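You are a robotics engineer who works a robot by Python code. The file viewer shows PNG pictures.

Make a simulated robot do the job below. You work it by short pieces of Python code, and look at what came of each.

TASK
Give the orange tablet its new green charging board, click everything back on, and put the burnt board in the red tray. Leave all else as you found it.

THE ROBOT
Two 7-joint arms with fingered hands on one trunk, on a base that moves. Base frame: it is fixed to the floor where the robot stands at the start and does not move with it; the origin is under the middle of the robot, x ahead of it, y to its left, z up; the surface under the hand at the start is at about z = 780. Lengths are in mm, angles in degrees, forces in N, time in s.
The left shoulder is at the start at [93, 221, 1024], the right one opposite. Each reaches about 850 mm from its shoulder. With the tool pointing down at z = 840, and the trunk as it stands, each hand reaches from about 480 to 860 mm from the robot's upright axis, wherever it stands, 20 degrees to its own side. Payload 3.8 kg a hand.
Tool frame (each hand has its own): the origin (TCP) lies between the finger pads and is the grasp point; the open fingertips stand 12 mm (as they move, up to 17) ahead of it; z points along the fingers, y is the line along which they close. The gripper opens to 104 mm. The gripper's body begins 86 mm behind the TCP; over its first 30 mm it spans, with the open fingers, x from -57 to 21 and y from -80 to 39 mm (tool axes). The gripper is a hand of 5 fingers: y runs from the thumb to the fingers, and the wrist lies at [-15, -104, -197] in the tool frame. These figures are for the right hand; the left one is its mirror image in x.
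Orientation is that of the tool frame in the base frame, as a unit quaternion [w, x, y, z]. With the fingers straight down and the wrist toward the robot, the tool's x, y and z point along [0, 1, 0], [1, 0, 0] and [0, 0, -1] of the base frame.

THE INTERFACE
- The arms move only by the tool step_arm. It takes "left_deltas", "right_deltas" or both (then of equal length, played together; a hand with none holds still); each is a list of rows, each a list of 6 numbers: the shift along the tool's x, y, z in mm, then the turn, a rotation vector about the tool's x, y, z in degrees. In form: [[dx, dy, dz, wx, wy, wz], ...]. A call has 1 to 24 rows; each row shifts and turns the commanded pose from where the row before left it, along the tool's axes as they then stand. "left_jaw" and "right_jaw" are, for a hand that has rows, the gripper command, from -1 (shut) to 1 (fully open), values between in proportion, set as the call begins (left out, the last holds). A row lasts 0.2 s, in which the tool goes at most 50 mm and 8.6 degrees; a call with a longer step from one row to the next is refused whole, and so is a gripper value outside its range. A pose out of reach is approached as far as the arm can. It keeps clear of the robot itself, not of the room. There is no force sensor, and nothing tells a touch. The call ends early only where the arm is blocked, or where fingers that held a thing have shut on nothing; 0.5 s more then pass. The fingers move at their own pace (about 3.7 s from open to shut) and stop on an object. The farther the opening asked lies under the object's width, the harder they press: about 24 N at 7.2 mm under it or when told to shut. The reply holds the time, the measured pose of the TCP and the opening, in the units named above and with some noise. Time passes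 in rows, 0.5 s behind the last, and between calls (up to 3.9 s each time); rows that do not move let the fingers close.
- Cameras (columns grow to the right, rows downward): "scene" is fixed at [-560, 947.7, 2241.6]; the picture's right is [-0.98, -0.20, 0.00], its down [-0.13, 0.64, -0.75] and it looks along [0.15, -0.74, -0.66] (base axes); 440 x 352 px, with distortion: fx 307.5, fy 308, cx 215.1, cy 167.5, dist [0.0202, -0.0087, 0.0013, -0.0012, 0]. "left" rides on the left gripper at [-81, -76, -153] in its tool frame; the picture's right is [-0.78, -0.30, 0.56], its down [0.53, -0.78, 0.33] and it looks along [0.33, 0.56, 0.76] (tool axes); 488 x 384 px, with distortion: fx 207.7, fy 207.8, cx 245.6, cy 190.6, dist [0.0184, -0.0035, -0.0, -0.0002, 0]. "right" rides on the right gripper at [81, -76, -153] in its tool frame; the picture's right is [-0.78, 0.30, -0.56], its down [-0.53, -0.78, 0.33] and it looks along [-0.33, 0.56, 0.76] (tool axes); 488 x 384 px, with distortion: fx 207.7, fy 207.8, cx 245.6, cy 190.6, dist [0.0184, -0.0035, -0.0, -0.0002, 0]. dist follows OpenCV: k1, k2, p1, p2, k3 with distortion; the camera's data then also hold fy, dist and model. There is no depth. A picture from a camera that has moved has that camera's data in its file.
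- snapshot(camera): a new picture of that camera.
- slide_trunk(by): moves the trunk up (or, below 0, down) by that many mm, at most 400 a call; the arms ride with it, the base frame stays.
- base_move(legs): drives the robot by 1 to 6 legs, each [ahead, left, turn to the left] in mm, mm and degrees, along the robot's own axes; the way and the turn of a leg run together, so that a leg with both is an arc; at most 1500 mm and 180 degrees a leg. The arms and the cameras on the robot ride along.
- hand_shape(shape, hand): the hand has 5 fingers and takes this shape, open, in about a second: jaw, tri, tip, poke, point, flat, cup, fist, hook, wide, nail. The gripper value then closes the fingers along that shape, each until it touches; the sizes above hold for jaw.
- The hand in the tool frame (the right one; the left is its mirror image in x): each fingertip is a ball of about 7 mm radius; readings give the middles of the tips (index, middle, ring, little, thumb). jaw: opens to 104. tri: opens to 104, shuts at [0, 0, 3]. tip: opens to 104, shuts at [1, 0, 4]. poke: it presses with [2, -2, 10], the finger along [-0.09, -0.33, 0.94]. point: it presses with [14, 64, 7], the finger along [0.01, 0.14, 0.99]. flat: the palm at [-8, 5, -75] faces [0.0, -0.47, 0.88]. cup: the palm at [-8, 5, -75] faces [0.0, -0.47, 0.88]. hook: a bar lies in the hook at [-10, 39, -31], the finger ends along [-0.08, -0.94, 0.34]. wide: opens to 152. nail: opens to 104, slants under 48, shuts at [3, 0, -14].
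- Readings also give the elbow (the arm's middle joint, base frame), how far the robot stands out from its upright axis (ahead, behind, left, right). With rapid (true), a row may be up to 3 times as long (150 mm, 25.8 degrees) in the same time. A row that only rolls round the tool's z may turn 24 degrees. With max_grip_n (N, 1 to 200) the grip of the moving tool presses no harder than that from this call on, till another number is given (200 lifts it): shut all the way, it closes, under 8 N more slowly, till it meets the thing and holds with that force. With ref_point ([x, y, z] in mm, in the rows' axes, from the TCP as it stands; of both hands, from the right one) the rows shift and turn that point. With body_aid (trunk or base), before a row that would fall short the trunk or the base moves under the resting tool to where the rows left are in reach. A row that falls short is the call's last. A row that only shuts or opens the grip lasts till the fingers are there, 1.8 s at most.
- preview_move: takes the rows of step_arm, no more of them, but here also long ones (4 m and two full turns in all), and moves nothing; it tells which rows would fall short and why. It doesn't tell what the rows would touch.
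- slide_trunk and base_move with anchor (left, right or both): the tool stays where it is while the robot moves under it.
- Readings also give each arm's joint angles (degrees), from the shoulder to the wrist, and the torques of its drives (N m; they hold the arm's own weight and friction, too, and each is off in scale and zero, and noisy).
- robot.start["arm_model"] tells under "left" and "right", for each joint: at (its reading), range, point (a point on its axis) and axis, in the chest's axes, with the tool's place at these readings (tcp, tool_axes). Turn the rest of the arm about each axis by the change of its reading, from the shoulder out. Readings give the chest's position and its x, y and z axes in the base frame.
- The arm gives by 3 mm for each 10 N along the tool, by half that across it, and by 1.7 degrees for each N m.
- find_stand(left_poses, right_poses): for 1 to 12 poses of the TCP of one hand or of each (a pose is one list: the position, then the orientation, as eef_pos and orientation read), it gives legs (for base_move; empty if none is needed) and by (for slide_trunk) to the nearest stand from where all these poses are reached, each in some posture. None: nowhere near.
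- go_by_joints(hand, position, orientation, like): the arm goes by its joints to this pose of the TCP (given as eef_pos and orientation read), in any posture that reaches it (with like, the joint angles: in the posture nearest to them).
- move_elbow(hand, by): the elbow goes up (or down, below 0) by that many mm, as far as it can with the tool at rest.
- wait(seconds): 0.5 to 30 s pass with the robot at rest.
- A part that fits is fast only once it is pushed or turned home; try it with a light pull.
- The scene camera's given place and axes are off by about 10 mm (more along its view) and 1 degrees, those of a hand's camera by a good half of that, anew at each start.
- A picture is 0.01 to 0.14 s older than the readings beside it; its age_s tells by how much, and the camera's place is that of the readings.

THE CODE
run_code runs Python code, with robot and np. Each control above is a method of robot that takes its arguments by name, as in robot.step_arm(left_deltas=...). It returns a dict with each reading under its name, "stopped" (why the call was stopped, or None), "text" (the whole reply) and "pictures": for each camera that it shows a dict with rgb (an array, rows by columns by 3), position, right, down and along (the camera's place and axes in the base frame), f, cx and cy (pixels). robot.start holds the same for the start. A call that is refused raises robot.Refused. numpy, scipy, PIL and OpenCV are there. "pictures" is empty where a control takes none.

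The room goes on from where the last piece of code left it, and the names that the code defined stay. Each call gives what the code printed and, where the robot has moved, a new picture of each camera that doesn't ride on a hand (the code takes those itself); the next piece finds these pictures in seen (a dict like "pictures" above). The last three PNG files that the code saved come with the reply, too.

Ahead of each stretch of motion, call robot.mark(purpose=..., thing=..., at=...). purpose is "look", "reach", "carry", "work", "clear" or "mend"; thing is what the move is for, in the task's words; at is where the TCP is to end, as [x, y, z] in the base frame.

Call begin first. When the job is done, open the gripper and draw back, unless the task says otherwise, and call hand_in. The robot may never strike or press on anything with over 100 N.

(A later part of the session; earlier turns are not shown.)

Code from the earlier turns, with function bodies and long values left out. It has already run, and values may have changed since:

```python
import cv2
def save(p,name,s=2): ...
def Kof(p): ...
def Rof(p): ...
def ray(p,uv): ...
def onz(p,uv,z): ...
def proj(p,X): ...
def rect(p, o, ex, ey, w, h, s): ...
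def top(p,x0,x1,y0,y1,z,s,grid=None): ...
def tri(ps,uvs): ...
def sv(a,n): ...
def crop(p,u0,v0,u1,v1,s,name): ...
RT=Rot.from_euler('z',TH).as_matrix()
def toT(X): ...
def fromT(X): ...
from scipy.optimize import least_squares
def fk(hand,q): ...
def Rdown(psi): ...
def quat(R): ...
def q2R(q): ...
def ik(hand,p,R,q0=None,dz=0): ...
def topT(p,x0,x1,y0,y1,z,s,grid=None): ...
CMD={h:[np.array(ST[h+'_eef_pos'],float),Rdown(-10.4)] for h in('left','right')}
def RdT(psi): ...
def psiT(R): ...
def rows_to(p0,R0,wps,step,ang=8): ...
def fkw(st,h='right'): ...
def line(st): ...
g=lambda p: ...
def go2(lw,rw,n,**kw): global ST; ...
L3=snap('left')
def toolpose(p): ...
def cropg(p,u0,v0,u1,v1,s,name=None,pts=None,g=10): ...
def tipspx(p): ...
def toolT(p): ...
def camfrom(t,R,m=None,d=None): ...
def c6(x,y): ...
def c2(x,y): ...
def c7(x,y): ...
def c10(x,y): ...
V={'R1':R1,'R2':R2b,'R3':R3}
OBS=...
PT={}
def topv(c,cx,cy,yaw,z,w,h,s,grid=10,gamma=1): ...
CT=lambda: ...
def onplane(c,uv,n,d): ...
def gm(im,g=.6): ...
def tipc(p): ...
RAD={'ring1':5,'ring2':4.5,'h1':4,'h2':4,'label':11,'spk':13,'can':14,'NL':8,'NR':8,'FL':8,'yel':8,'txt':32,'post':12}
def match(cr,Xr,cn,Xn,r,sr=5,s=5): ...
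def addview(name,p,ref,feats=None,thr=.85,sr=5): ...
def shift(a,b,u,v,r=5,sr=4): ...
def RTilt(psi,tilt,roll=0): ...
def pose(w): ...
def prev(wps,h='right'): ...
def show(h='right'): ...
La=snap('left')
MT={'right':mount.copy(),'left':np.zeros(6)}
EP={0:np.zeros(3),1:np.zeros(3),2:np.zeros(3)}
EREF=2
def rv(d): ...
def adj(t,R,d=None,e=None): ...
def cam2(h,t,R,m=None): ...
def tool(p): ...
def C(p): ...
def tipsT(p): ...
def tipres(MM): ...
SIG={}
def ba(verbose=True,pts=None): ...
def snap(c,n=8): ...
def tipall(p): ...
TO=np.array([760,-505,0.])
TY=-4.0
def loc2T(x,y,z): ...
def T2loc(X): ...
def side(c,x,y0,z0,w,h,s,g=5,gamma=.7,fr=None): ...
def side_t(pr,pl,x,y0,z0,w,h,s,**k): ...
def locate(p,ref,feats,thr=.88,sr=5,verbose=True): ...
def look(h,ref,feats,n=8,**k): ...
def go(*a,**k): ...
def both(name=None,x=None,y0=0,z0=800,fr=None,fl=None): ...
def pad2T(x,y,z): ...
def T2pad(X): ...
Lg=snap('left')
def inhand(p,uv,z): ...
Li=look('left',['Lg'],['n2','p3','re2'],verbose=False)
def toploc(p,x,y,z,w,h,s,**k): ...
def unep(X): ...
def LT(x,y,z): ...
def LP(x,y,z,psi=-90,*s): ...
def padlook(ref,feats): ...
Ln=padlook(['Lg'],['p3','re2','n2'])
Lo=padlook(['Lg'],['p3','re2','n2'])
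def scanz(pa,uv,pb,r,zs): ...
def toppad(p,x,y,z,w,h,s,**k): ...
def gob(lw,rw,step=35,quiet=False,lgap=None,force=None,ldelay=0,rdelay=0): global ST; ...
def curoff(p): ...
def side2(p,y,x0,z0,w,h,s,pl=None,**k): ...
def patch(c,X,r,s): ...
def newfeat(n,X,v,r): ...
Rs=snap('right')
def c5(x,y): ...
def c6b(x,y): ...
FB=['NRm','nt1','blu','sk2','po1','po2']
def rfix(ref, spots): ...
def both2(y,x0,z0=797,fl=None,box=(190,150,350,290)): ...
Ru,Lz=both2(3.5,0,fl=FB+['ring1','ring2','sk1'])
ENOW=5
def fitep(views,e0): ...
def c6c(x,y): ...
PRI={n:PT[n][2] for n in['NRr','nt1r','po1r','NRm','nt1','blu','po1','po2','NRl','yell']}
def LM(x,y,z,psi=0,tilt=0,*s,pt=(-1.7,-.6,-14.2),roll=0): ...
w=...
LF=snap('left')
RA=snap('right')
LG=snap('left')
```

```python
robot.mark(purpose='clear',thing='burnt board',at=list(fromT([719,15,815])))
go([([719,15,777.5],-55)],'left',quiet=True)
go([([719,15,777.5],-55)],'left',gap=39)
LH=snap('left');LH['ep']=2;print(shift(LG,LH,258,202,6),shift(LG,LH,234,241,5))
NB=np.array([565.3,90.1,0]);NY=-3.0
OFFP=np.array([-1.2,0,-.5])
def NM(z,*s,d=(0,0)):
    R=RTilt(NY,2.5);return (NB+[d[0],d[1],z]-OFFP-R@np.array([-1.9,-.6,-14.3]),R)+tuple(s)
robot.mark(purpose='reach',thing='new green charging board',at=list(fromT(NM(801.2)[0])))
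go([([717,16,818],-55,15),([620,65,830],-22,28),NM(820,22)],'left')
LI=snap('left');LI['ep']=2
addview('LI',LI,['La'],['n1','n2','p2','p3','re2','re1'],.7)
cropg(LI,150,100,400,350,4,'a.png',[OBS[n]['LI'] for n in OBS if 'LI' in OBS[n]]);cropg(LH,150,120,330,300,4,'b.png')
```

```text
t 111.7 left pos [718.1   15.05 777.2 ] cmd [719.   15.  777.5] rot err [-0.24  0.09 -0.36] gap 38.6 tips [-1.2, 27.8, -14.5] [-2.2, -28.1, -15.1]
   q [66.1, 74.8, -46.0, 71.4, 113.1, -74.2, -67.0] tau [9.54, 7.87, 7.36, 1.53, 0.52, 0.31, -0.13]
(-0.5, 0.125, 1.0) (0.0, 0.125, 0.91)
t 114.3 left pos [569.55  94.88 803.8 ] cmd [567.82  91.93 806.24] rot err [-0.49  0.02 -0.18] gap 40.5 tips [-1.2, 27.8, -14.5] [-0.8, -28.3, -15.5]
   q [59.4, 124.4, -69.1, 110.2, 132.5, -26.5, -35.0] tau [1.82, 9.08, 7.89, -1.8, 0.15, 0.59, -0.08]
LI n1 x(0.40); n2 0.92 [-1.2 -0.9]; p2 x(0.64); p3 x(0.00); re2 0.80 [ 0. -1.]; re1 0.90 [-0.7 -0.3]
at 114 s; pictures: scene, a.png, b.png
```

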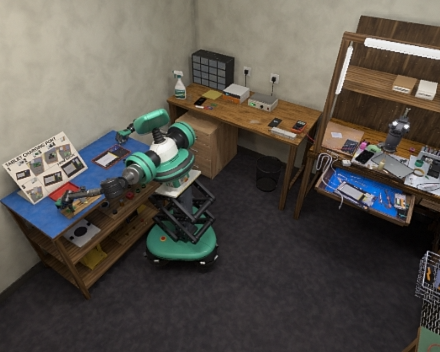

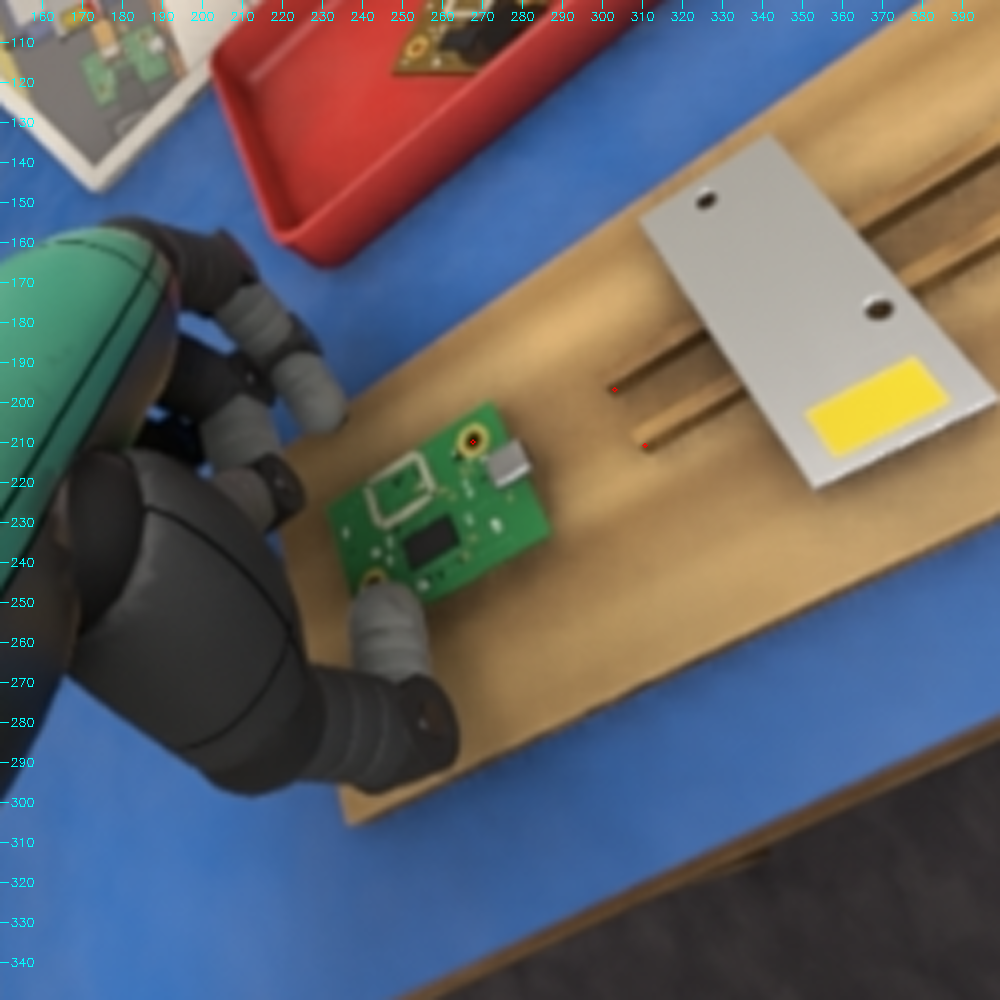

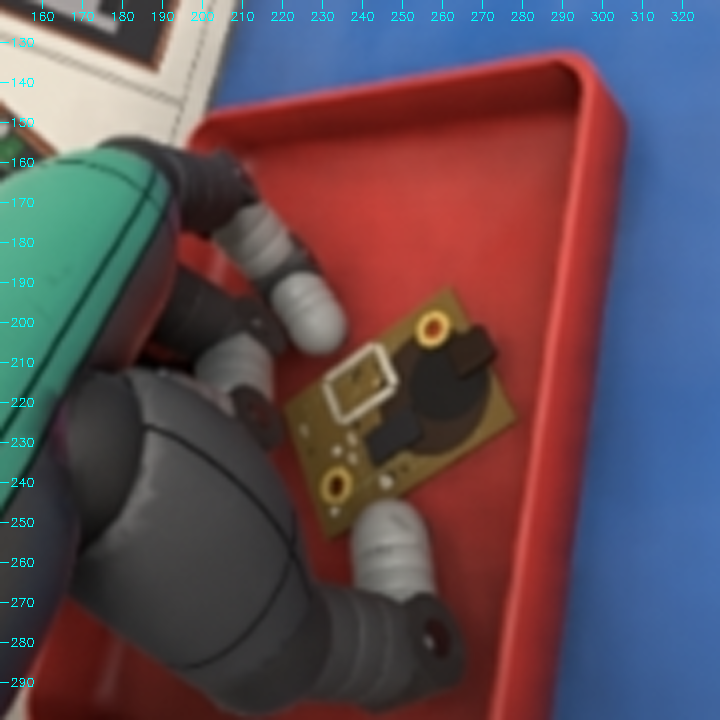

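```python
import re
def ba(verbose=True,pts=None):
    names=[n for n in OBS if len(OBS[n])>1];vs=list(V);eps=[e for e in EP if e!=EREF]
    for n in names:
        if n not in PT: PT[n]=tri([C(V[v]) for v in OBS[n]],[OBS[n][v] for v in OBS[n]])[0]
    x0=np.r_[MT['right'],MT['left'],np.concatenate([EP[e] for e in eps]),np.concatenate([V[v].get('d',np.zeros(6)) for v in vs]),np.concatenate([PT[n] for n in names])]
    o1=12+3*len(eps);o2=o1+6*len(vs)
    idx={v:[i for i,n in enumerate(names) if v in OBS[n]] for v in vs}
    ob={v:np.array([OBS[names[i]][v] for i in idx[v]]).reshape(-1,2) for v in vs}
    sg={v:np.array([SIG.get(names[i],.3) for i in idx[v]])[:,None] for v in vs}
    tp={v:toolT(V[v]) for v in vs};pi=[i for i,n in enumerate(names) if n in PRI];pz=np.array([PRI[names[i]] for i in pi])
    def f(x,det=False):
        MM={'right':x[:6],'left':x[6:12]};E={e:x[12+3*k:15+3*k] for k,e in enumerate(eps)};E[EREF]=np.zeros(3)
        D=x[o1:o2].reshape(-1,6);X=x[o2:].reshape(-1,3)
        r=[tipres(MM).ravel()/.8,x[:12]/([5,5,5,.6,.6,.6]*2),x[12:o1]/30,(D/[.6,.6,.5,.13,.13,.13]).ravel(),(X[pi,2]-pz)/.7];dd={}
        for k,v in enumerate(vs):
            if not idx[v]: continue
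            h=V[v]['cam'];e=proj(cam2(h,*adj(*tp[v],D[k],E[V[v]['ep']]),MM[h]),X[idx[v]])-ob[v];r.append((e/sg[v]).ravel());dd[v]=e
        return dd if det else np.concatenate(r)
    s=least_squares(f,x0,loss='soft_l1',f_scale=2,max_nfev=10,x_scale='jac')
    x=s.x;MT['right']=x[:6];MT['left']=x[6:12]
    for k,e in enumerate(eps): EP[e]=x[12+3*k:15+3*k]
    sd=np.sqrt(np.diag(np.linalg.pinv(s.jac.T@s.jac)))
    for k,v in enumerate(vs): V[v]['d']=x[o1+6*k:o1+6+6*k]
    for k,n in enumerate(names): PT[n]=x[o2+3*k:][:3]
    for n in OBS:
        if len(OBS[n])==1: (v,uv),=OBS[n].items();PT[n]=onz(C(V[v]),uv,PT[n][2])[0]
    print('mount R',MT['right'],'L',MT['left'],'\n EP',EP);dd=f(x,True)
    for v in dd:
        bad=[(names[i],e.round(1).tolist()) for i,e in zip(idx[v],dd[v]) if abs(e).max()>.9]
        if verbose or bad: print(v,V[v]['d'],'rms %.2f'%np.sqrt((dd[v]**2).mean()),'n',len(dd[v]),bad)
    for k,n in enumerate(names):
        if pts is None or n in pts: print(n,PT[n],sd[o2+3*k:][:3],len(OBS[n]))
def c4(x,y): return (150+(x+.5)/4-.5,100+(y+.5)/4-.5)
for n,uv,z,r_ in[('nsk',c4(401,489),796.8,np.array([7.5,10.5])),('ncp',c4(431,541),797,np.array([6,8.])),('plab',c4(877,405),799,np.array([7,12.])),('ph1',c4(879,308),799,4.5)]:
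    OBS[n]={'LI':uv};PT[n]=onz(C(LI),uv,z)[0];RAD[n]=r_
for v in['La','Lg','L3']: addview(v,V[v],['LI'],['nsk','ncp'],.7)
addview('LF',LF,['LI'],['plab','ph1'],.7)
for v,p_ in[('Li',Li),('Lo',Lo),('Ln',Ln)]: addview(v,p_,['LI'],['plab','ph1'],.7);addview(v,p_,['Lg'],['p3','re2','n2'],.8)
OBS['p2']['LI']=c4(347,826)
ba(False,['n1','n2','nsk','ncp','plab','ph1','p2','p3','ring1','ring2','sk1']);print(LI['d'],tipsT(LI),tool(LI)[0]-toT(CMD['left'][0]))
sv(np.hstack([topv(C(p_),*NB[:2],NY,PT['n2'][2],70,60,8,grid=5) for p_ in(LI,Lg)]),'a.png')
prev([NM(840),([650,-250,840],-3),LM(0,5,830),LM(0,5,793)],'left')
```

```text
La nsk 0.87 [ 1.4 -0.3]; ncp 0.94 [ 1.2 -0.5]
Lg nsk 0.85 [ 1.7 -2.1]; ncp 0.94 [ 1.3 -2.3]
L3 nsk 0.82 [ 1.3 -1.5]; ncp 0.93 [ 0.9 -1. ]
LF plab x(0.00); ph1 x(0.00)
Li plab 0.83 [ 1.3 -1.8]; ph1 0.93 [ 1.3 -1.4]
Li p3 1.00 [-0.  -0.1]; re2 0.93 [-0.2  0.3]; n2 0.99 [-0.1  0. ]
Lo plab 0.99 [ 1.5 -1.7]; ph1 0.99 [ 1.2 -1.7]
Lo p3 0.99 [ 0.2 -0.1]; re2 x(0.00); n2 x(0.00)
Ln plab 0.99 [ 1.5 -1.9]; ph1 0.99 [ 1.2 -1.9]
Ln p3 0.99 [ 0.2 -0.1]; re2 x(0.00); n2 x(0.00)
mount R [ 6.98  2.67  0.52 -0.31  0.28 -0.15] L [-2.47 -3.96 -8.04  0.61 -0.42  0.48] 
 EP {0: array([ 0.99, -0.64, -0.02]), 1: array([-0.1 ,  0.94, -0.03]), 2: array([0., 0., 0.]), 3: array([-1.39,  0.13, -0.26]), 4: array([-1.56, -0.11, -0.37]), 5: array([10.17,  0.92, -3.08])}
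Rj [-0.35 -0.37 -0.28 -0.11  0.01 -0.08] rms 0.38 n 8 [('f1', [1.3, 0.1])]
ring1 [ 753.44 -486.78  787.41] [0.41 0.35 0.36] 22
ring2 [ 770.01 -525.41  787.12] [0.44 0.36 0.38] 16
n2 [575.04  68.21 796.3 ] [0.57 0.4  0.78] 5
n1 [558.07 106.02 795.99] [0.58 0.45 0.81] 3
p2 [516.89 138.72 785.51] [0.6  0.61 0.93] 4
p3 [ 505.91 -101.04  786.59] [0.45 0.73 0.95] 7
sk1 [ 770.06 -503.46  788.08] [0.46 0.39 0.4 ] 5
nsk [574.67  89.73 797.35] [0.59 0.43 0.77] 4
ncp [559.07  87.45 797.1 ] [0.55 0.42 0.78] 4
plab [532.11  -2.75 799.94] [0.54 0.41 1.14] 4
ph1 [547.58 -14.17 799.04] [0.62 0.45 1.18] 4
[-1.03 -0.09 -0.31  0.01 -0.02 -0.03] [[595.42  92.24 819.43]
 [539.44  95.43 817.48]] [ 0.69  2.85 -2.75]
every row is in reach
at 114 s; pictures: scene, a.png
```

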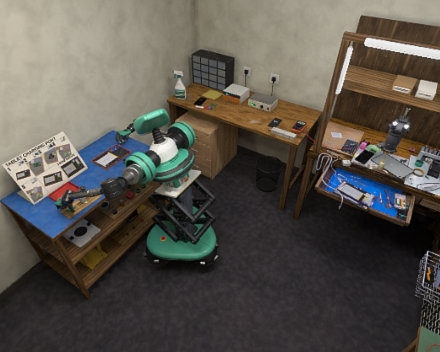

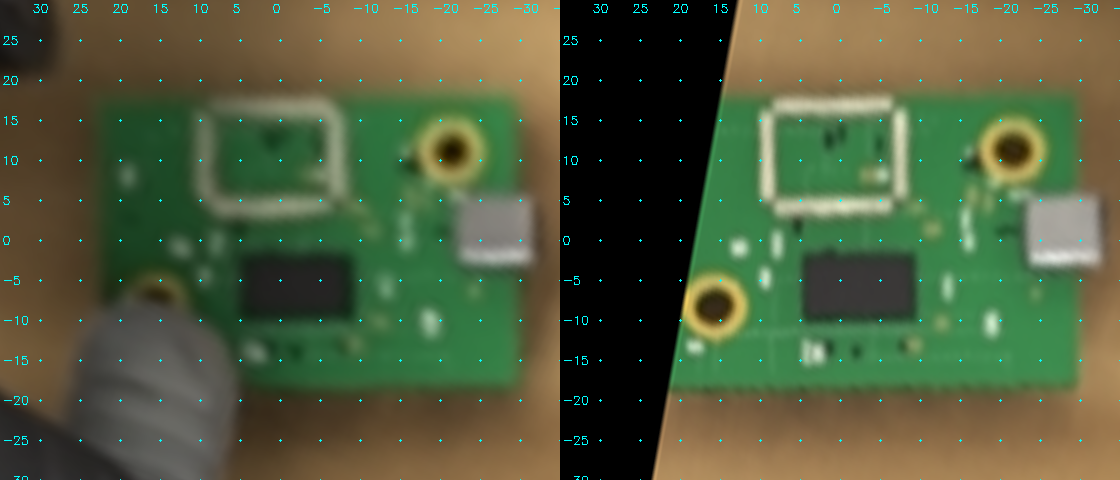

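```python
NB=NB+[-.2,.6,0];OFFP=tool(LI)[0]-toT(CMD['left'][0])
go([NM(807,7),NM(801,3)],'left')
PF=['n2','nsk','ncp','plab','ph1','p2']
def padlook(ref,feats):
    p=snap('left');p['ep']=2;locate(p,ref,feats,verbose=False,thr=.8);t,R=tool(p)
    print('tcp',t,'tcp-cmd',t-toT(CMD['left'][0]),'d',p.get('d'),'tips',tipsT(p).ravel(),'mid',tipsT(p).mean(0));return p
LJ=padlook(['LI'],PF);print(NB)
cropg(LJ,190,150,350,290,6,'a.png',tipc(LJ))
```

```text
t 115.5 left pos [564.79  88.58 788.3 ] cmd [565.73  89.68 789.49] rot err [-0.33 -0.03  0.17] gap 40.5 tips [-1.2, 27.8, -14.5] [-0.8, -28.3, -15.5]
   q [59.4, 123.6, -71.2, 111.0, 131.8, -24.2, -35.5] tau [2.61, 9.06, 7.56, -1.89, 0.24, 0.77, -0.15]
tcp [565.72  90.1  787.61] tcp-cmd [-0.    0.41 -1.88] d [ 0.93  1.52 -0.69  0.1   0.1   0.02] tips [592.69  87.39 803.42 536.72  90.87 801.75] mid [564.7   89.13 802.58]
[565.1  90.7   0. ]
at 115 s; pictures: scene, a.png
```

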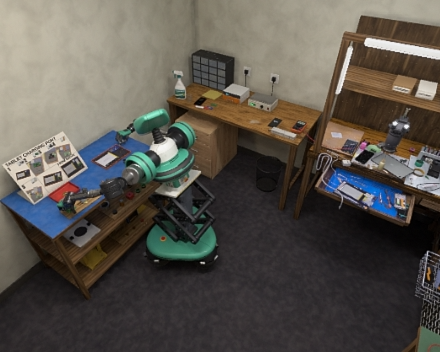

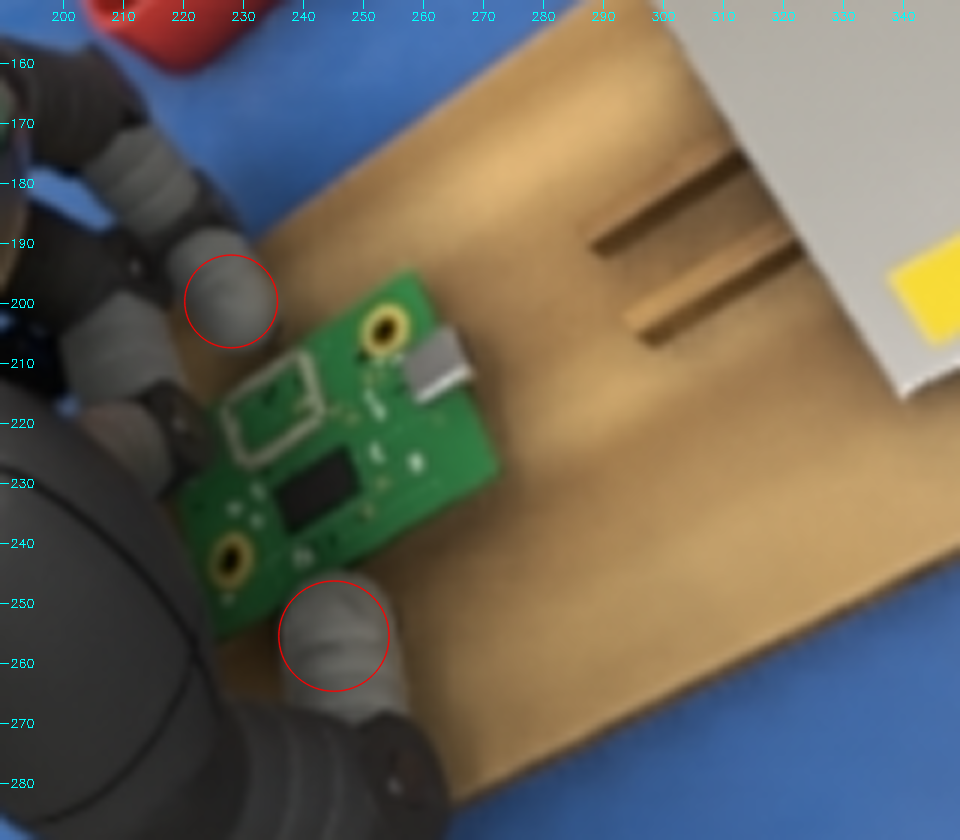

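```python
OFFP=OFFP+[-.3,-1.3,1.7]
go([NM(801,2)],'left',quiet=True)
go([NM(801,2)],'left',gap=22,force=10)
LK=padlook(['LI'],['plab','ph1','p2','re1','re2'])
print(shift(LJ,LK,254,204,6),shift(LJ,LK,228,242,5))
cropg(LK,190,150,350,290,6,'a.png',tipc(LK))
```

```text
t 117.5 left pos [566.61  90.74 787.4 ] cmd [566.03  90.98 787.79] rot err [-0.33 -0.03  0.08] gap 30.3 tips [-2.0, 21.8, -14.5] [-1.5, -23.7, -15.7]
   q [59.5, 123.3, -71.3, 110.8, 131.8, -24.2, -35.7] tau [1.93, 9.44, 6.99, -1.7, 0.08, 0.49, -0.08]
tcp [566.17  90.91 785.57] tcp-cmd [ 0.14 -0.07 -2.23] d [-0.43  0.17 -1.83  0.01  0.14 -0.09] tips [587.12  87.75 801.08 541.71  90.77 800.14] mid [564.42  89.26 800.61]
(0.5, -0.75, 0.98) (0.125, -0.625, 0.98)
at 118 s; pictures: scene, a.png
```

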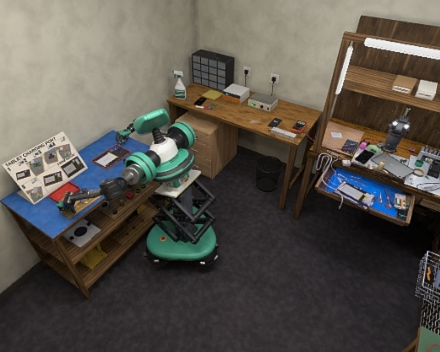

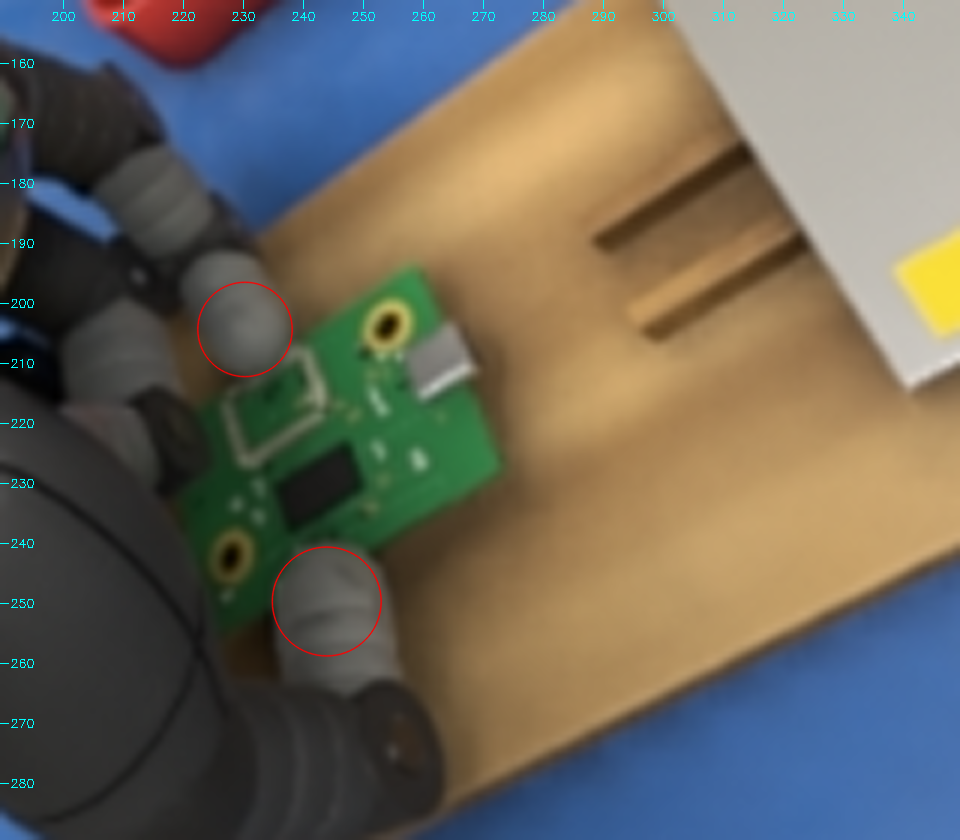

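```python
OFF=np.array([-.3,.2,-1.2])
robot.mark(purpose='carry',thing='new green charging board',at=list(fromT(LM(0,2,792,0,2.5)[0])))
go([NM(817,8),([590,30,828],RTilt(-3,2.5),30),([715,-420,828],RTilt(-1.5,2.5),42),LM(-.5,3,816,0,2.5,28),LM(-.5,2,803,0,2.5,7)],'left')
RB,LL=both2(2,0,fl=FB)
print(shift(LK,LL,254,204,6),shift(LK,LL,228,242,5))
```

```text
t 123.0 left pos [ 750.49 -504.5   787.6 ] cmd [ 750.98 -502.97  790.04] rot err [-0.04  0.11  0.09] gap 27.9 tips [-1.5, 20.7, -13.9] [-2.2, -23.3, -13.7]
   q [75.0, 13.0, -63.1, 97.9, 22.7, -94.0, 62.5] tau [14.12, -2.25, 6.92, 4.03, -0.8, 0.53, -0.02]
left loc ['NRm', 'nt1', 'blu', 'po2'] rms 0.03 d [ 0.78 -0.37  0.37 -0.01 -0.03 -0.11] 
    tcp [  1.35   1.61 787.97] tcp-cmd [10.48 -0.52 -2.07] rot [ 0.1  -0.07 -3.27] tips [ 21.4    0.02 802.78 -22.55  -0.53 800.61]
(0.375, 0.875, 0.92) (2.375, 1.75, 0.83)
at 123 s; pictures: scene, a.png
```

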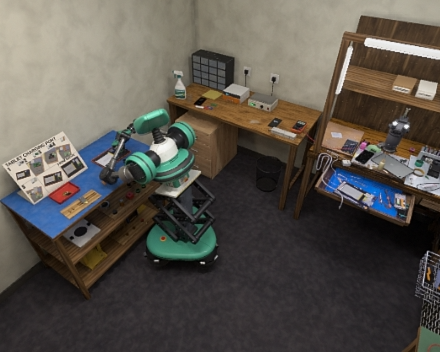

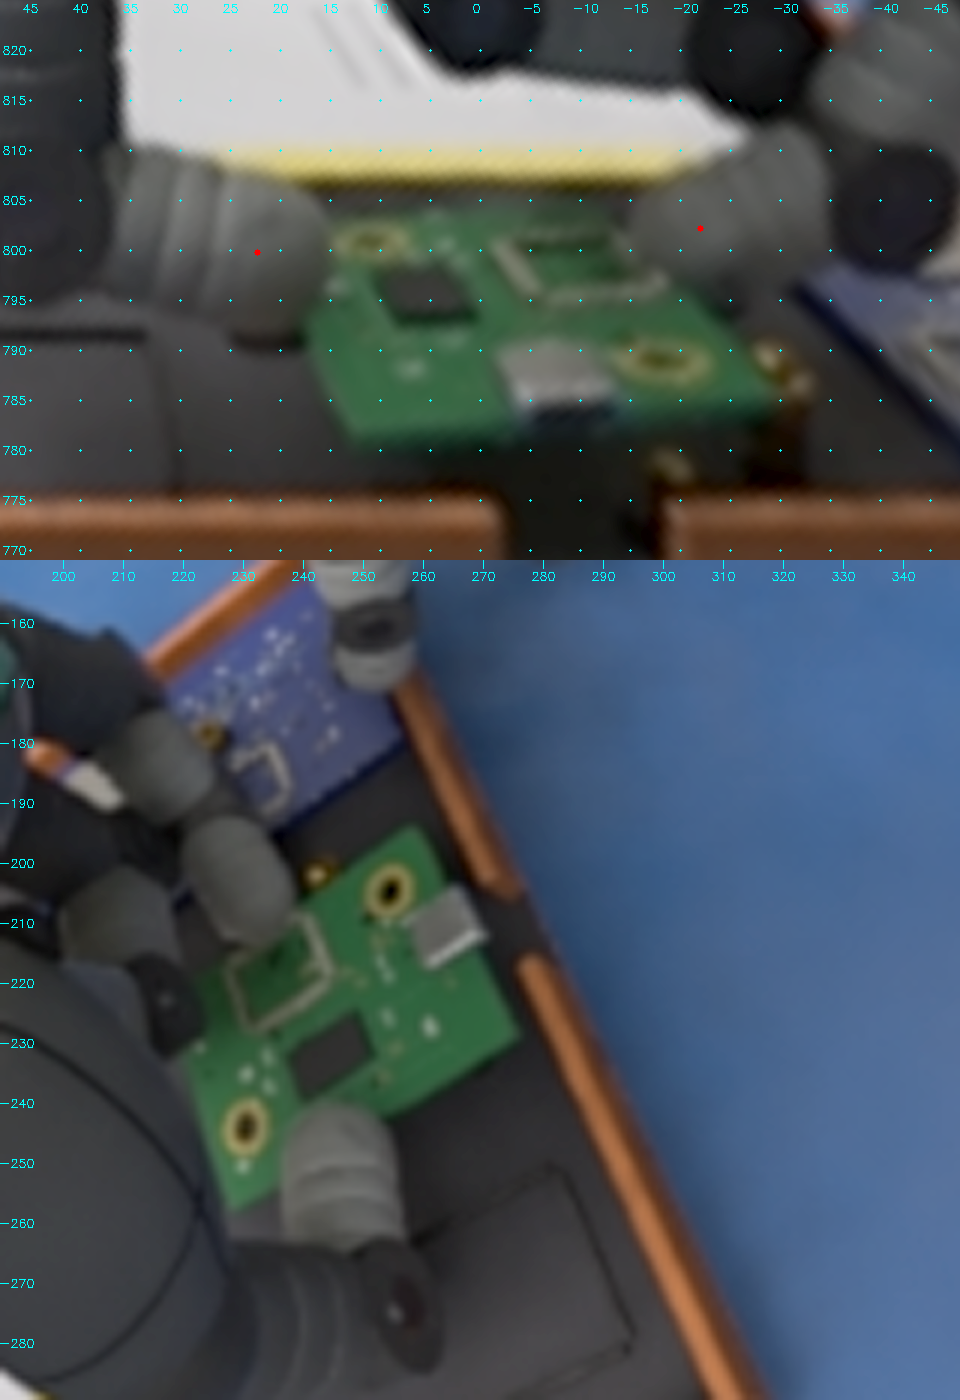

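```python
def xcam(c,R,t):
    d=dict(c);d['position']=R@c['position']+t
    for k in('right','down','along'): d[k]=R@c[k]
    return d
RL=rv([0,0,TY])
def lcam(p): return xcam(C(p),RL.T,-RL.T@TO)
def rigid2(A,B):
    A=np.array(A);B=np.array(B);a=A-A.mean(0);b=B-B.mean(0)
    th=np.degrees(np.arctan2((a[:,0]*b[:,1]-a[:,1]*b[:,0]).sum(),(a[:,:2]*b[:,:2]).sum()));R=rv([0,0,th]);return R,B.mean(0)-R@A.mean(0)
def partpose(part,views,x0,thr=.6,verbose=True,sr=4):
    c0=np.array(part['c']);x=np.array(x0,float)
    W=lambda x,X:(np.array(X)-c0)@rv(x[3:]).T+c0+x[:3]
    for it in range(3):
        R=rv(x[3:]);ob=[]
        for p,names in views:
            c=lcam(p);cc=xcam(c,R.T,c0-R.T@(c0+x[:3]))
            for n in names:
                X,r_=part['f'][n];uv,q=match(part.get('ref_'+p['cam'],part['ref']),X,cc,X,r_,sr if it==0 else 3)
                if q>thr: ob.append((c,X,uv,p['cam'][0]+':'+n,q))
        s=least_squares(lambda x:np.r_[np.concatenate([proj(c,W(x,X))[0]-uv for c,X,uv,_,_ in ob])/.25,(x-x0)/[10,10,10,4,4,6]],x,loss='soft_l1');x=s.x
    if verbose:
        print('part offset',x[:3],'rot',x[3:],'sd',np.sqrt(np.diag(np.linalg.inv(s.jac.T@s.jac))))
        print('   ',' '.join('%s %.2f%s'%(o[3],o[4],(s.fun[2*i:2*i+2]*.25).round(1)) for i,o in enumerate(ob)))
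    return x
def partview(part,p,x,z,w,h,s):
    c0=np.array(part['c']);R=rv(x[3:]);return topv(xcam(lcam(p),R.T,c0-R.T@(c0+x[:3])),c0[0],c0[1],0,z,w,h,s,grid=5,gamma=.75)
addview('LJ',LJ,['LI'],PF,.8);addview('LJ',LJ,['La'],['n1'],.8)
n1=onz(C(LJ),OBS['n1']['LJ'],796.15)[0];n2=onz(C(LJ),OBS['n2']['LJ'],796.15)[0]
r1,r2=T2loc(PT['ring1']),T2loc(PT['ring2']);print(r1,r2,np.linalg.norm(n1-n2),np.linalg.norm(r1-r2))
for n in('ring1','ring2','sk1'): print(n,'same two cameras',T2loc(tri([C(Lz),C(Rs)],[OBS[n]['Lz'],OBS[n]['Rs']])[0]))
Rb,tb=rigid2([n1,n2],[r1,r2]);zb=(r1[2]+r2[2])/2
BRD={'c':[0,0,zb],'ref':xcam(C(LJ),Rb,tb),'f':{'r1':(Rb@n1+tb,5),'r2':(Rb@n2+tb,5),'sk':(Rb@PT['nsk']+tb,np.array([7.5,10.5])),'cp':(Rb@PT['ncp']+tb,np.array([5.5,8.5])),'c1':([-17,-26,zb],5),'c2':([17,-26,zb],3)}}
print(BRD['f'])
xb=partpose(BRD,[(LL,['r1','r2','sk','cp','c1','c2']),(RB,['r1','r2','sk','cp','c1'])],[0,-1,8,0,-2.5,2])
sv(np.hstack([partview(BRD,p_,xb,zb,70,50,8) for p_ in(LL,RB)]),'a.png')
```

```text
LJ n2 0.96 [-0.3 -0. ]; nsk 0.93 [0.1 0. ]; ncp 0.98 [-0.4  0.1]; plab 1.00 [-0.  -0.1]; ph1 1.00 [ 0.  -0.1]; p2 0.86 [-0.3 -0.2]
LJ n1 0.85 [-0.5 -0.2]
[ -7.82  17.71 787.41] [ 11.41 -19.66 787.12] 41.49305153723969 42.028697199810374
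ring1 same two cameras [ -7.66  17.61 787.78]
ring2 same two cameras [ 11.32 -19.6  787.05]
sk1 same two cameras [  9.77   2.   788.23]
{'r1': (array([ -7.7 ,  17.48, 787.27]), 5), 'r2': (array([ 11.29, -19.42, 787.27]), 5), 'sk': (array([  9.46,   1.74, 788.47]), array([ 7.5, 10.5])), 'cp': (array([ -6.  ,  -1.4 , 788.22]), array([5.5, 8.5])), 'c1': ([-17, -26, np.float64(787.2688996832272)], 5), 'c2': ([17, -26, np.float64(787.2688996832272)], 3)}
part offset [-0.85 -1.81  9.5 ] rot [ 1.7  -8.99  1.34] sd [0.16 0.23 0.23 0.97 1.24 0.43]
    l:r1 0.76[0.2 0. ] l:r2 0.95[ 0.  -0.4] l:sk 0.87[-0.3 -0.5] l:cp 0.93[ 0.  -0.1] l:c1 0.65[-0.7  0.2] r:r1 0.71[-0.5 -0. ] r:r2 0.83[-0.1  0.5] r:sk 0.67[ 0.  -0.2] r:cp 0.79[-0.1 -0.1]
at 123 s; pictures: a.png
```

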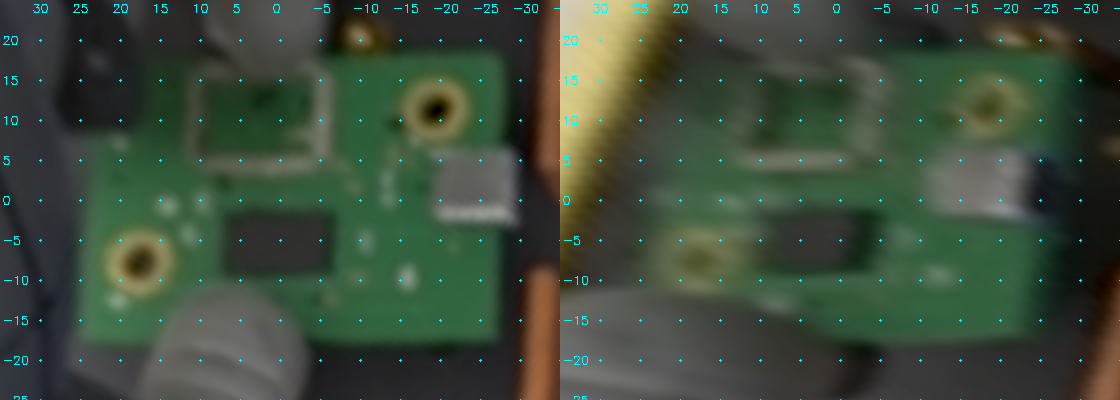

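```python
def sample(c,P):
    uv=proj(c,P).astype(np.float32);return cv2.remap(c['rgbf'],uv[None,:,0],uv[None,:,1],cv2.INTER_CUBIC)[0]
def edgeobs(cc,A,B,nrm,chan,sr=2.5,step=4):
    A,B,nrm=map(lambda a:np.array(a,float),(A,B,nrm));L=np.linalg.norm(B-A);t=(B-A)/L;out=[]
    for a in np.linspace(0,L,max(2,int(L/step)+1)):
        X=A+a*t;u0,u1,un=proj(cc,[X,X+t,X+nrm]);ti=(u1-u0)/np.linalg.norm(u1-u0);ni=np.array([-ti[1],ti[0]]);ni*=np.sign(ni@(un-u0))
        d=np.arange(-sr-1,sr+1.01,.1);prof=0
        for k in(-1.5,-.75,0,.75,1.5):
            uv=(u0+k*ti+d[:,None]*ni).astype(np.float32);prof=prof+chan(cv2.remap(cc['rgbf'],uv[None,:,0],uv[None,:,1],cv2.INTER_CUBIC)[0])/5
        g=prof[:-20]-prof[20:];i=int(np.argmax(g))
        if 0<i<len(g)-1 and g[i]>4: out.append((X,u0+d[i+10]*ni,ni))
    return out
def partpose(part,views,x0,thr=.6,verbose=True,sr=4,fs=.3):
    c0=np.array(part['c']);x=np.array(x0,float)
    W=lambda x,X:(np.array(X)-c0)@rv(x[3:]).T+c0+x[:3]
    for it in range(4):
        R=rv(x[3:]);ob=[];eo=[]
        for p,names in views:
            c=lcam(p);cc=xcam(c,R.T,c0-R.T@(c0+x[:3]))
            for n in names:
                if n in part['f']:
                    X,r_=part['f'][n];uv,q=match(part.get('ref_'+p['cam'],part['ref']),X,cc,X,r_,sr if it==0 else 3)
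                    if q>thr: ob.append((c,X,uv,p['cam'][0]+':'+n,q))
                elif it>0 or not part['f']:
                    e=edgeobs(cc,*part['e'][n][:3],part['e'][n][3] if len(part['e'][n])>3 else part['chan'])
                    if e: eo.append((c,np.array([a[0] for a in e]),np.array([a[1] for a in e]),np.array([a[2] for a in e]),p['cam'][0]+':'+n))
        er=lambda x:[((proj(c,W(x,X))-U)*N).sum(1) for c,X,U,N,_ in eo]
        s=least_squares(lambda x:np.concatenate([(proj(c,W(x,X))[0]-uv)/fs for c,X,uv,_,_ in ob]+[e/.35 for e in er(x)]+[(x-x0)/[10,10,10,5,5,6]]),x,loss='soft_l1');x=s.x
    if verbose:
        print('part offset',x[:3],'rot',x[3:],'sd',np.sqrt(np.diag(np.linalg.inv(s.jac.T@s.jac))))
        print('   ',' '.join('%s %.2f%s'%(o[3],o[4],(s.fun[2*i:2*i+2]*fs).round(1)) for i,o in enumerate(ob)),' '.join('%s n%d %.2f/%.2f'%(o[4],len(e),e.mean(),e.std()) for o,e in zip(eo,er(x))))
    return x
green=lambda a:a[...,1]-.5*(a[...,0]+a[...,2])
# edges of the board from the views on the pad
for v in(LJ,LI,Lg):
    cc=xcam(C(v),Rb,tb);o=[]
    for A,B,n in[([-18,-24,zb],[-18,-8,zb],[-1,0,0]),([18,-24,zb],[18,-10,zb],[1,0,0]),([-15,-27,zb],[-6,-27,zb],[0,-1,0]),([9,-27,zb],[16,-27,zb],[0,-1,0]),([-2,25,zb],[6,25,zb],[0,1,0])]:
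        e=edgeobs(cc,A,B,n,lambda a:a[...,1]-a[...,0]);o.append(np.mean([onz(cc,a[1],zb)[0]@np.abs(n) for a in e]) if e else np.nan)
    print(np.array(o))
```

```text
[-18.    18.63 -28.09 -27.71  24.27]
[-18.18  18.4  -28.12 -27.93  24.31]
[-18.29  18.45 -28.17 -27.93    nan]
at 123 s; pictures: none, as the robot has not moved
```

```python
X0,X1,Y0,Y1=-18.0,18.3,-27.8,24.2
BRD['chan']=lambda a:a[...,1]-a[...,0]
BRD['e']={'near':([X0,-25,zb],[X0,-9,zb],[-1,0,0]),'far':([X1,-25,zb],[X1,-13,zb],[1,0,0]),'farL':([X1,14,zb],[X1,20,zb],[1,0,0]),'rt1':([-16,Y0,zb-.6],[-6,Y0,zb-.6],[0,-1,0]),'rt2':([9,Y0,zb-.6],[16,Y0,zb-.6],[0,-1,0]),'left':([-14,Y1,zb],[4,Y1,zb],[0,1,0]),'leftR':([-8,Y1,zb],[14,Y1,zb],[0,1,0])}
BL_=['r1','r2','sk','cp','near','far','rt1','rt2','left'];BR_=['r1','r2','sk','cp','near','far','rt1','rt2','leftR']
xb=partpose(BRD,[(LL,BL_),(RB,BR_)],[-.8,-1.8,9.5,1,-6,1.5])
sv(np.hstack([partview(BRD,p_,xb,zb,70,50,8) for p_ in(LL,RB)]),'a.png')
```

```text
part offset [-0.78 -1.53  9.75] rot [-0.11 -5.86  0.98] sd [0.13 0.16 0.16 0.29 0.59 0.37]
    l:r1 0.77[-0.3 -0. ] l:r2 0.96[-0.3 -0.4] l:sk 0.87[-0.5 -0.4] l:cp 0.94[-0.7 -0.1] r:r1 0.69[-0.2 -0.2] r:r2 0.86[0.  0.2] r:sk 0.68[ 0.1 -0.1] r:cp 0.82[ 0.3 -0.8] l:near n5 -0.29/0.00 l:far n4 -0.09/0.16 l:rt1 n3 0.12/0.17 l:rt2 n2 0.02/0.05 l:left n5 -0.09/0.26 r:near n5 0.35/0.18 r:far n4 -0.54/0.12 r:rt1 n3 0.21/0.25 r:rt2 n2 -0.54/0.00 r:leftR n6 -0.28/0.49
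at 123 s; pictures: a.png
```

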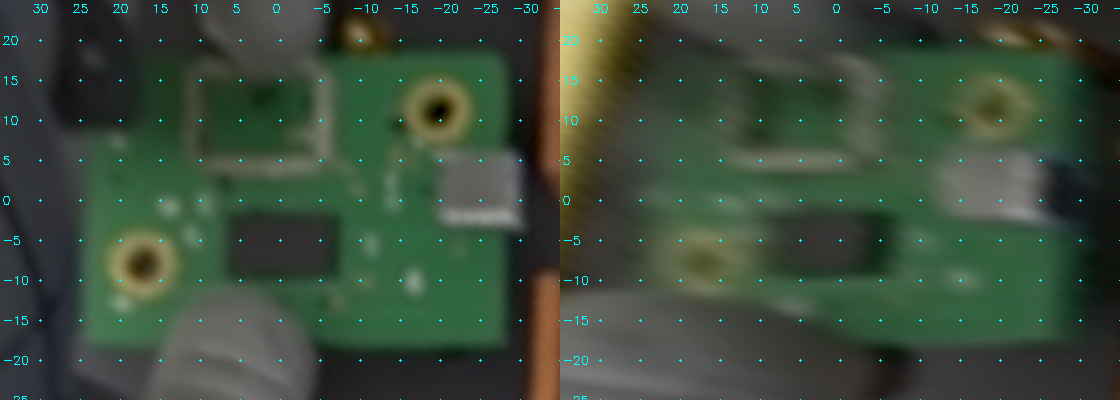

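```python
def corr(part,pl,x,goals):
    c0=np.array(part['c']);t,R=tool(pl);tl=T2loc(t);Rlr=rv([0,0,TY-EP[ENOW][2]]);out=[]
    for g in goals:
        s=g[6:];g=np.array(g[:6],float);dR=rv(g[3:])@rv(x[3:]).T
        tn=dR@(tl-c0-x[:3])+c0+g[:3]
        out.append((toT(CMD['left'][0])+Rlr@(tn-tl),Rlr@dR@Rlr.T@RT.T@CMD['left'][1])+tuple(s))
    return out
go(corr(BRD,LL,xb,[(0,0,7.5,0,-2.2,0,2),(0,0,4.3,0,-2.2,0,1.6)]),'left',ang=2)
RC,LM_=both2(2,0,fl=FB)
xb=partpose(BRD,[(LM_,BL_),(RC,[n for n in BR_ if not n.startswith('rt')])],[0,0,4.3,0,-2.2,0])
```

```text
t 124.0 left pos [ 752.88 -501.13  782.  ] cmd [ 751.25 -501.45  784.47] rot err [-0.17  0.26 -0.07] gap 27.9 tips [-1.5, 20.7, -13.9] [-2.2, -23.3, -13.7]
   q [75.2, 12.5, -62.0, 95.4, 25.7, -94.2, 60.0] tau [14.29, -1.9, 6.89, 3.89, -0.71, 0.33, -0.08]
left loc ['NRm', 'nt1', 'blu', 'po1', 'po2'] rms 0.17 d [-0.72 -1.15  0.77  0.03 -0.06 -0.02] 
    tcp [  2.2    4.21 782.77] tcp-cmd [11.24  0.5  -1.71] rot [ 0.29 -0.25 -3.03] tips [ 23.09   2.28 796.32 -20.91   2.29 796.83]
part offset [0.84 1.35 3.93] rot [ 0.56 -3.52  0.43] sd [0.19 0.21 0.28 0.44 0.86 0.38]
    l:r1 0.78[-0.1  0. ] l:r2 0.95[-0.4 -0.3] l:sk 0.84[-0.5 -0.4] l:cp 0.93[-0.6 -0.2] r:r2 0.87[ 0.2 -0. ] r:sk 0.67[0.5 0.1] r:cp 0.82[ 0.3 -0.8] l:near n5 -0.13/0.08 l:far n4 -0.18/0.13 l:rt1 n3 0.14/0.14 l:rt2 n2 -0.24/0.00 l:left n5 -0.29/0.27 r:near n5 0.19/0.13 r:far n4 -0.56/0.05 r:leftR n6 -0.17/0.54
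at 124 s; pictures: scene, a.png
```

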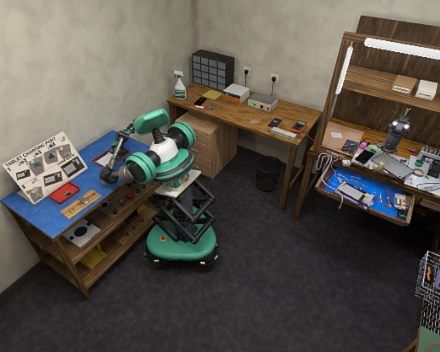

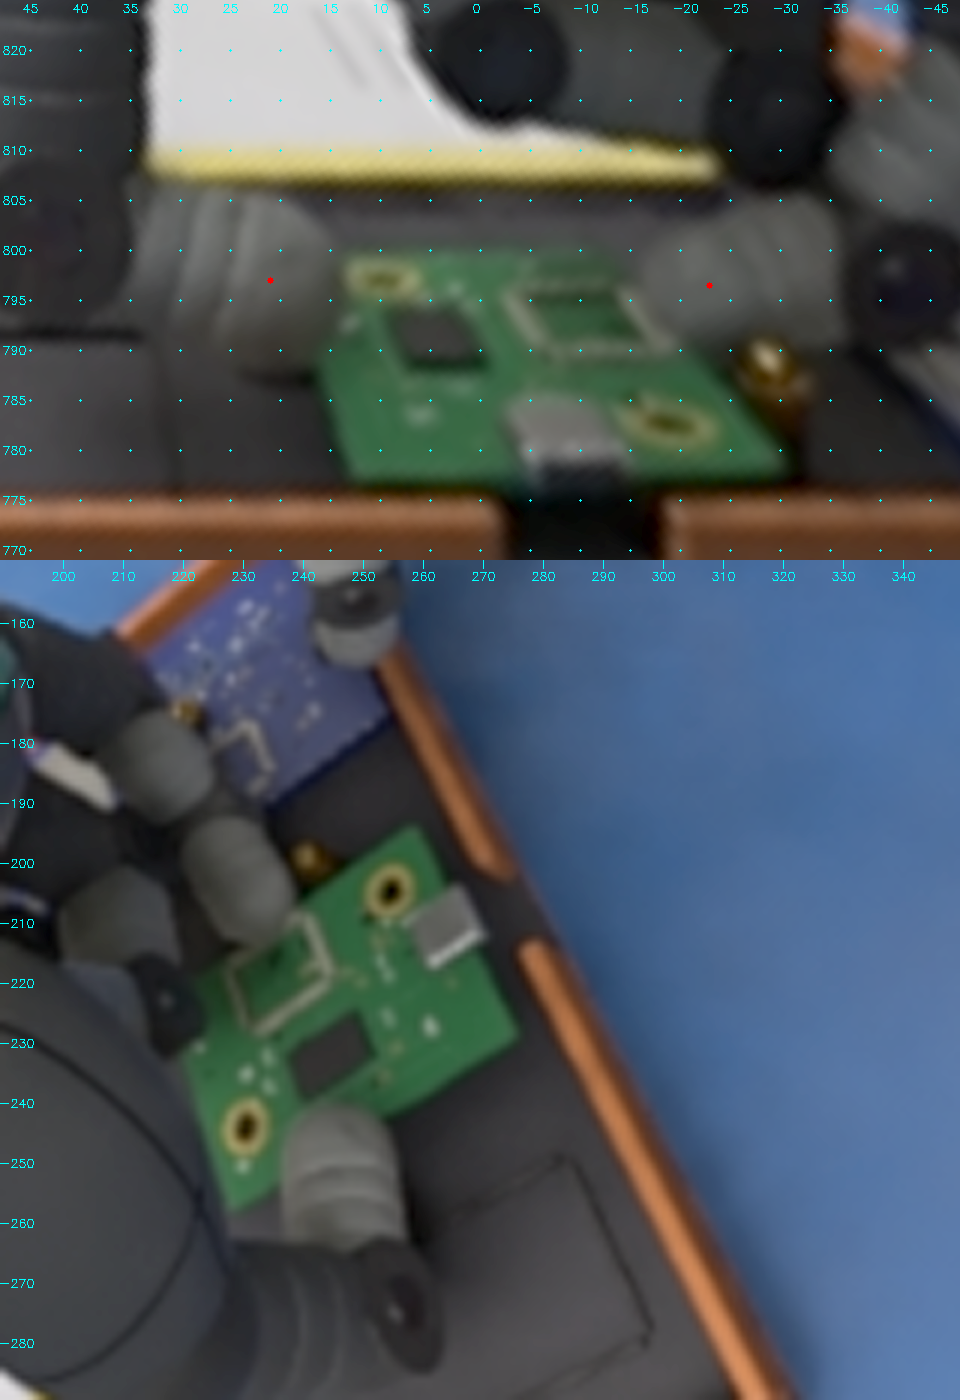

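```python
BR2=[n for n in BR_ if not n.startswith('rt')]
go(corr(BRD,LM_,xb,[(.1,.2,3.7,.5,-3.3,.1,2)]),'left',ang=2)
RD,LN=both2(2,0,fl=FB)
xb=partpose(BRD,[(LN,BL_),(RD,BR2)],[0,0,3.7,0,-2.8,0])
```

```text
t 124.4 left pos [ 749.92 -503.65  780.9 ] cmd [ 750.47 -502.61  784.23] rot err [-0.05 -0.    0.18] gap 27.9 tips [-1.5, 20.7, -13.9] [-2.2, -23.3, -13.7]
   q [75.0, 12.4, -61.9, 95.4, 26.1, -94.0, 59.7] tau [14.5, -3.19, 6.85, 3.8, -0.56, 0.46, -0.05]
left loc ['NRm', 'nt1', 'blu'] rms 0.59 d [ 0.55 -0.47  1.09 -0.07  0.1   0.03] 
    tcp [  0.54   2.35 781.99] tcp-cmd [10.23 -0.09 -2.24] rot [-0.07  0.06 -3.22] tips [ 21.53   0.32 795.37 -22.46   0.73 796.27]
part offset [-0.78 -0.42  3.11] rot [ 0.3  -3.47 -0.01] sd [0.19 0.23 0.31 0.51 0.88 0.42]
    l:r1 0.73[0.1 0.1] l:r2 0.91[-0.3 -0.2] l:sk 0.83[-0.5 -0.3] l:cp 0.93[-0.5 -0.2] r:r2 0.87[0.2 0.1] r:sk 0.76[ 0.2 -0.3] r:cp 0.83[ 0.4 -0.5] l:near n5 -0.04/0.10 l:far n4 -0.16/0.11 l:rt1 n1 -0.01/0.00 l:rt2 n1 -0.29/0.00 l:left n5 -0.36/0.32 r:near n5 0.01/0.04 r:far n4 -0.49/0.08 r:leftR n6 -0.13/0.63
at 124 s; pictures: scene, a.png
```

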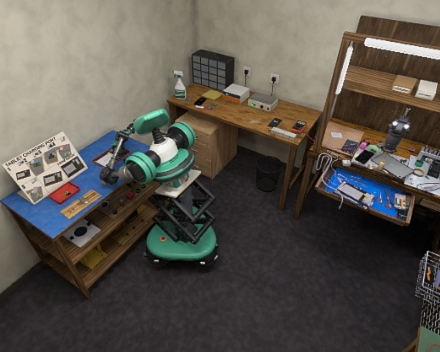

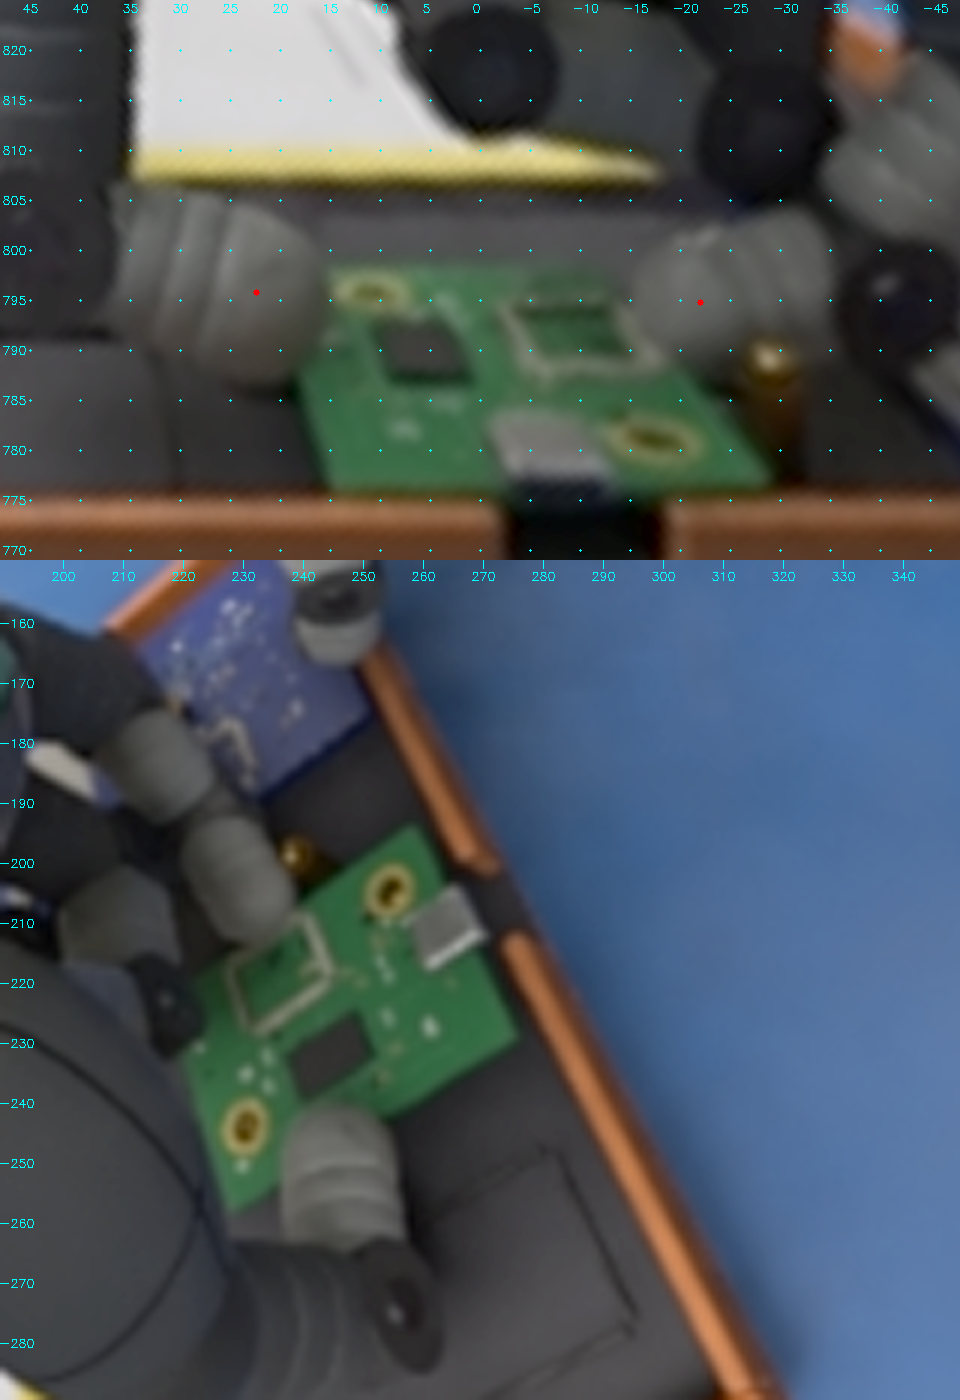

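```python
robot.mark(purpose='work',thing='new green charging board',at=list(CMD['left'][0]-[0,0,5]))
go(corr(BRD,LN,xb,[(-.4,-.2,-1.5,.3,-2.6,0,1)]),'left',ang=2)
FB2=['NRm','nt1','po1','blu2','nt2']
newfeat('blu2',loc2T(62,-17,787),'LB',8);newfeat('nt2',loc2T(9,-33.8,790.7),'LB',4)
REFL=['LB']
RE,LO=both2(2,0,fl=FB2)
xb=partpose(BRD,[(LO,['r1','r2','sk','cp','near','far','left']),(RE,BR2)],[0,0,.5,0,-2,0])
```

```text
t 125.8 left pos [ 749.78 -502.52  778.1 ] cmd [ 750.73 -502.39  779.6 ] rot err [-0.31  0.13  0.03] gap 28.5 tips [-1.5, 20.7, -13.9] [-2.6, -23.1, -13.7]
   q [74.9, 12.4, -61.8, 94.9, 26.4, -93.9, 59.4] tau [13.94, -2.2, 6.28, 3.68, -0.51, 0.28, -0.07]
left loc ['NRm', 'nt1', 'blu2', 'nt2'] rms 0.29 d [ 0.8  -0.75  0.26 -0.04  0.04 -0.23] 
    tcp [  0.64   3.2  778.36] tcp-cmd [10.13  0.54 -1.24] rot [ 0.08 -0.27 -3.34] tips [ 21.75   1.1  791.53 -22.04   1.18 792.85]
part offset [-0.11  0.49 -0.22] rot [ 0.85 -1.82  0.22] sd [0.21 0.28 0.37 0.76 0.84 0.51]
    l:r1 0.66[0.1 0.1] l:r2 0.72[-0.3 -0.2] l:sk 0.83[-0.6 -0.2] l:cp 0.94[-0.4 -0.1] r:sk 0.73[0.3 0.2] r:cp 0.83[ 0.3 -0.3] l:near n5 -0.05/0.10 l:far n4 -0.09/0.10 l:left n5 -0.28/0.37 r:near n5 0.05/0.08 r:far n3 -0.62/0.26 r:leftR n5 -0.02/0.49
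at 126 s; pictures: scene, a.png
```

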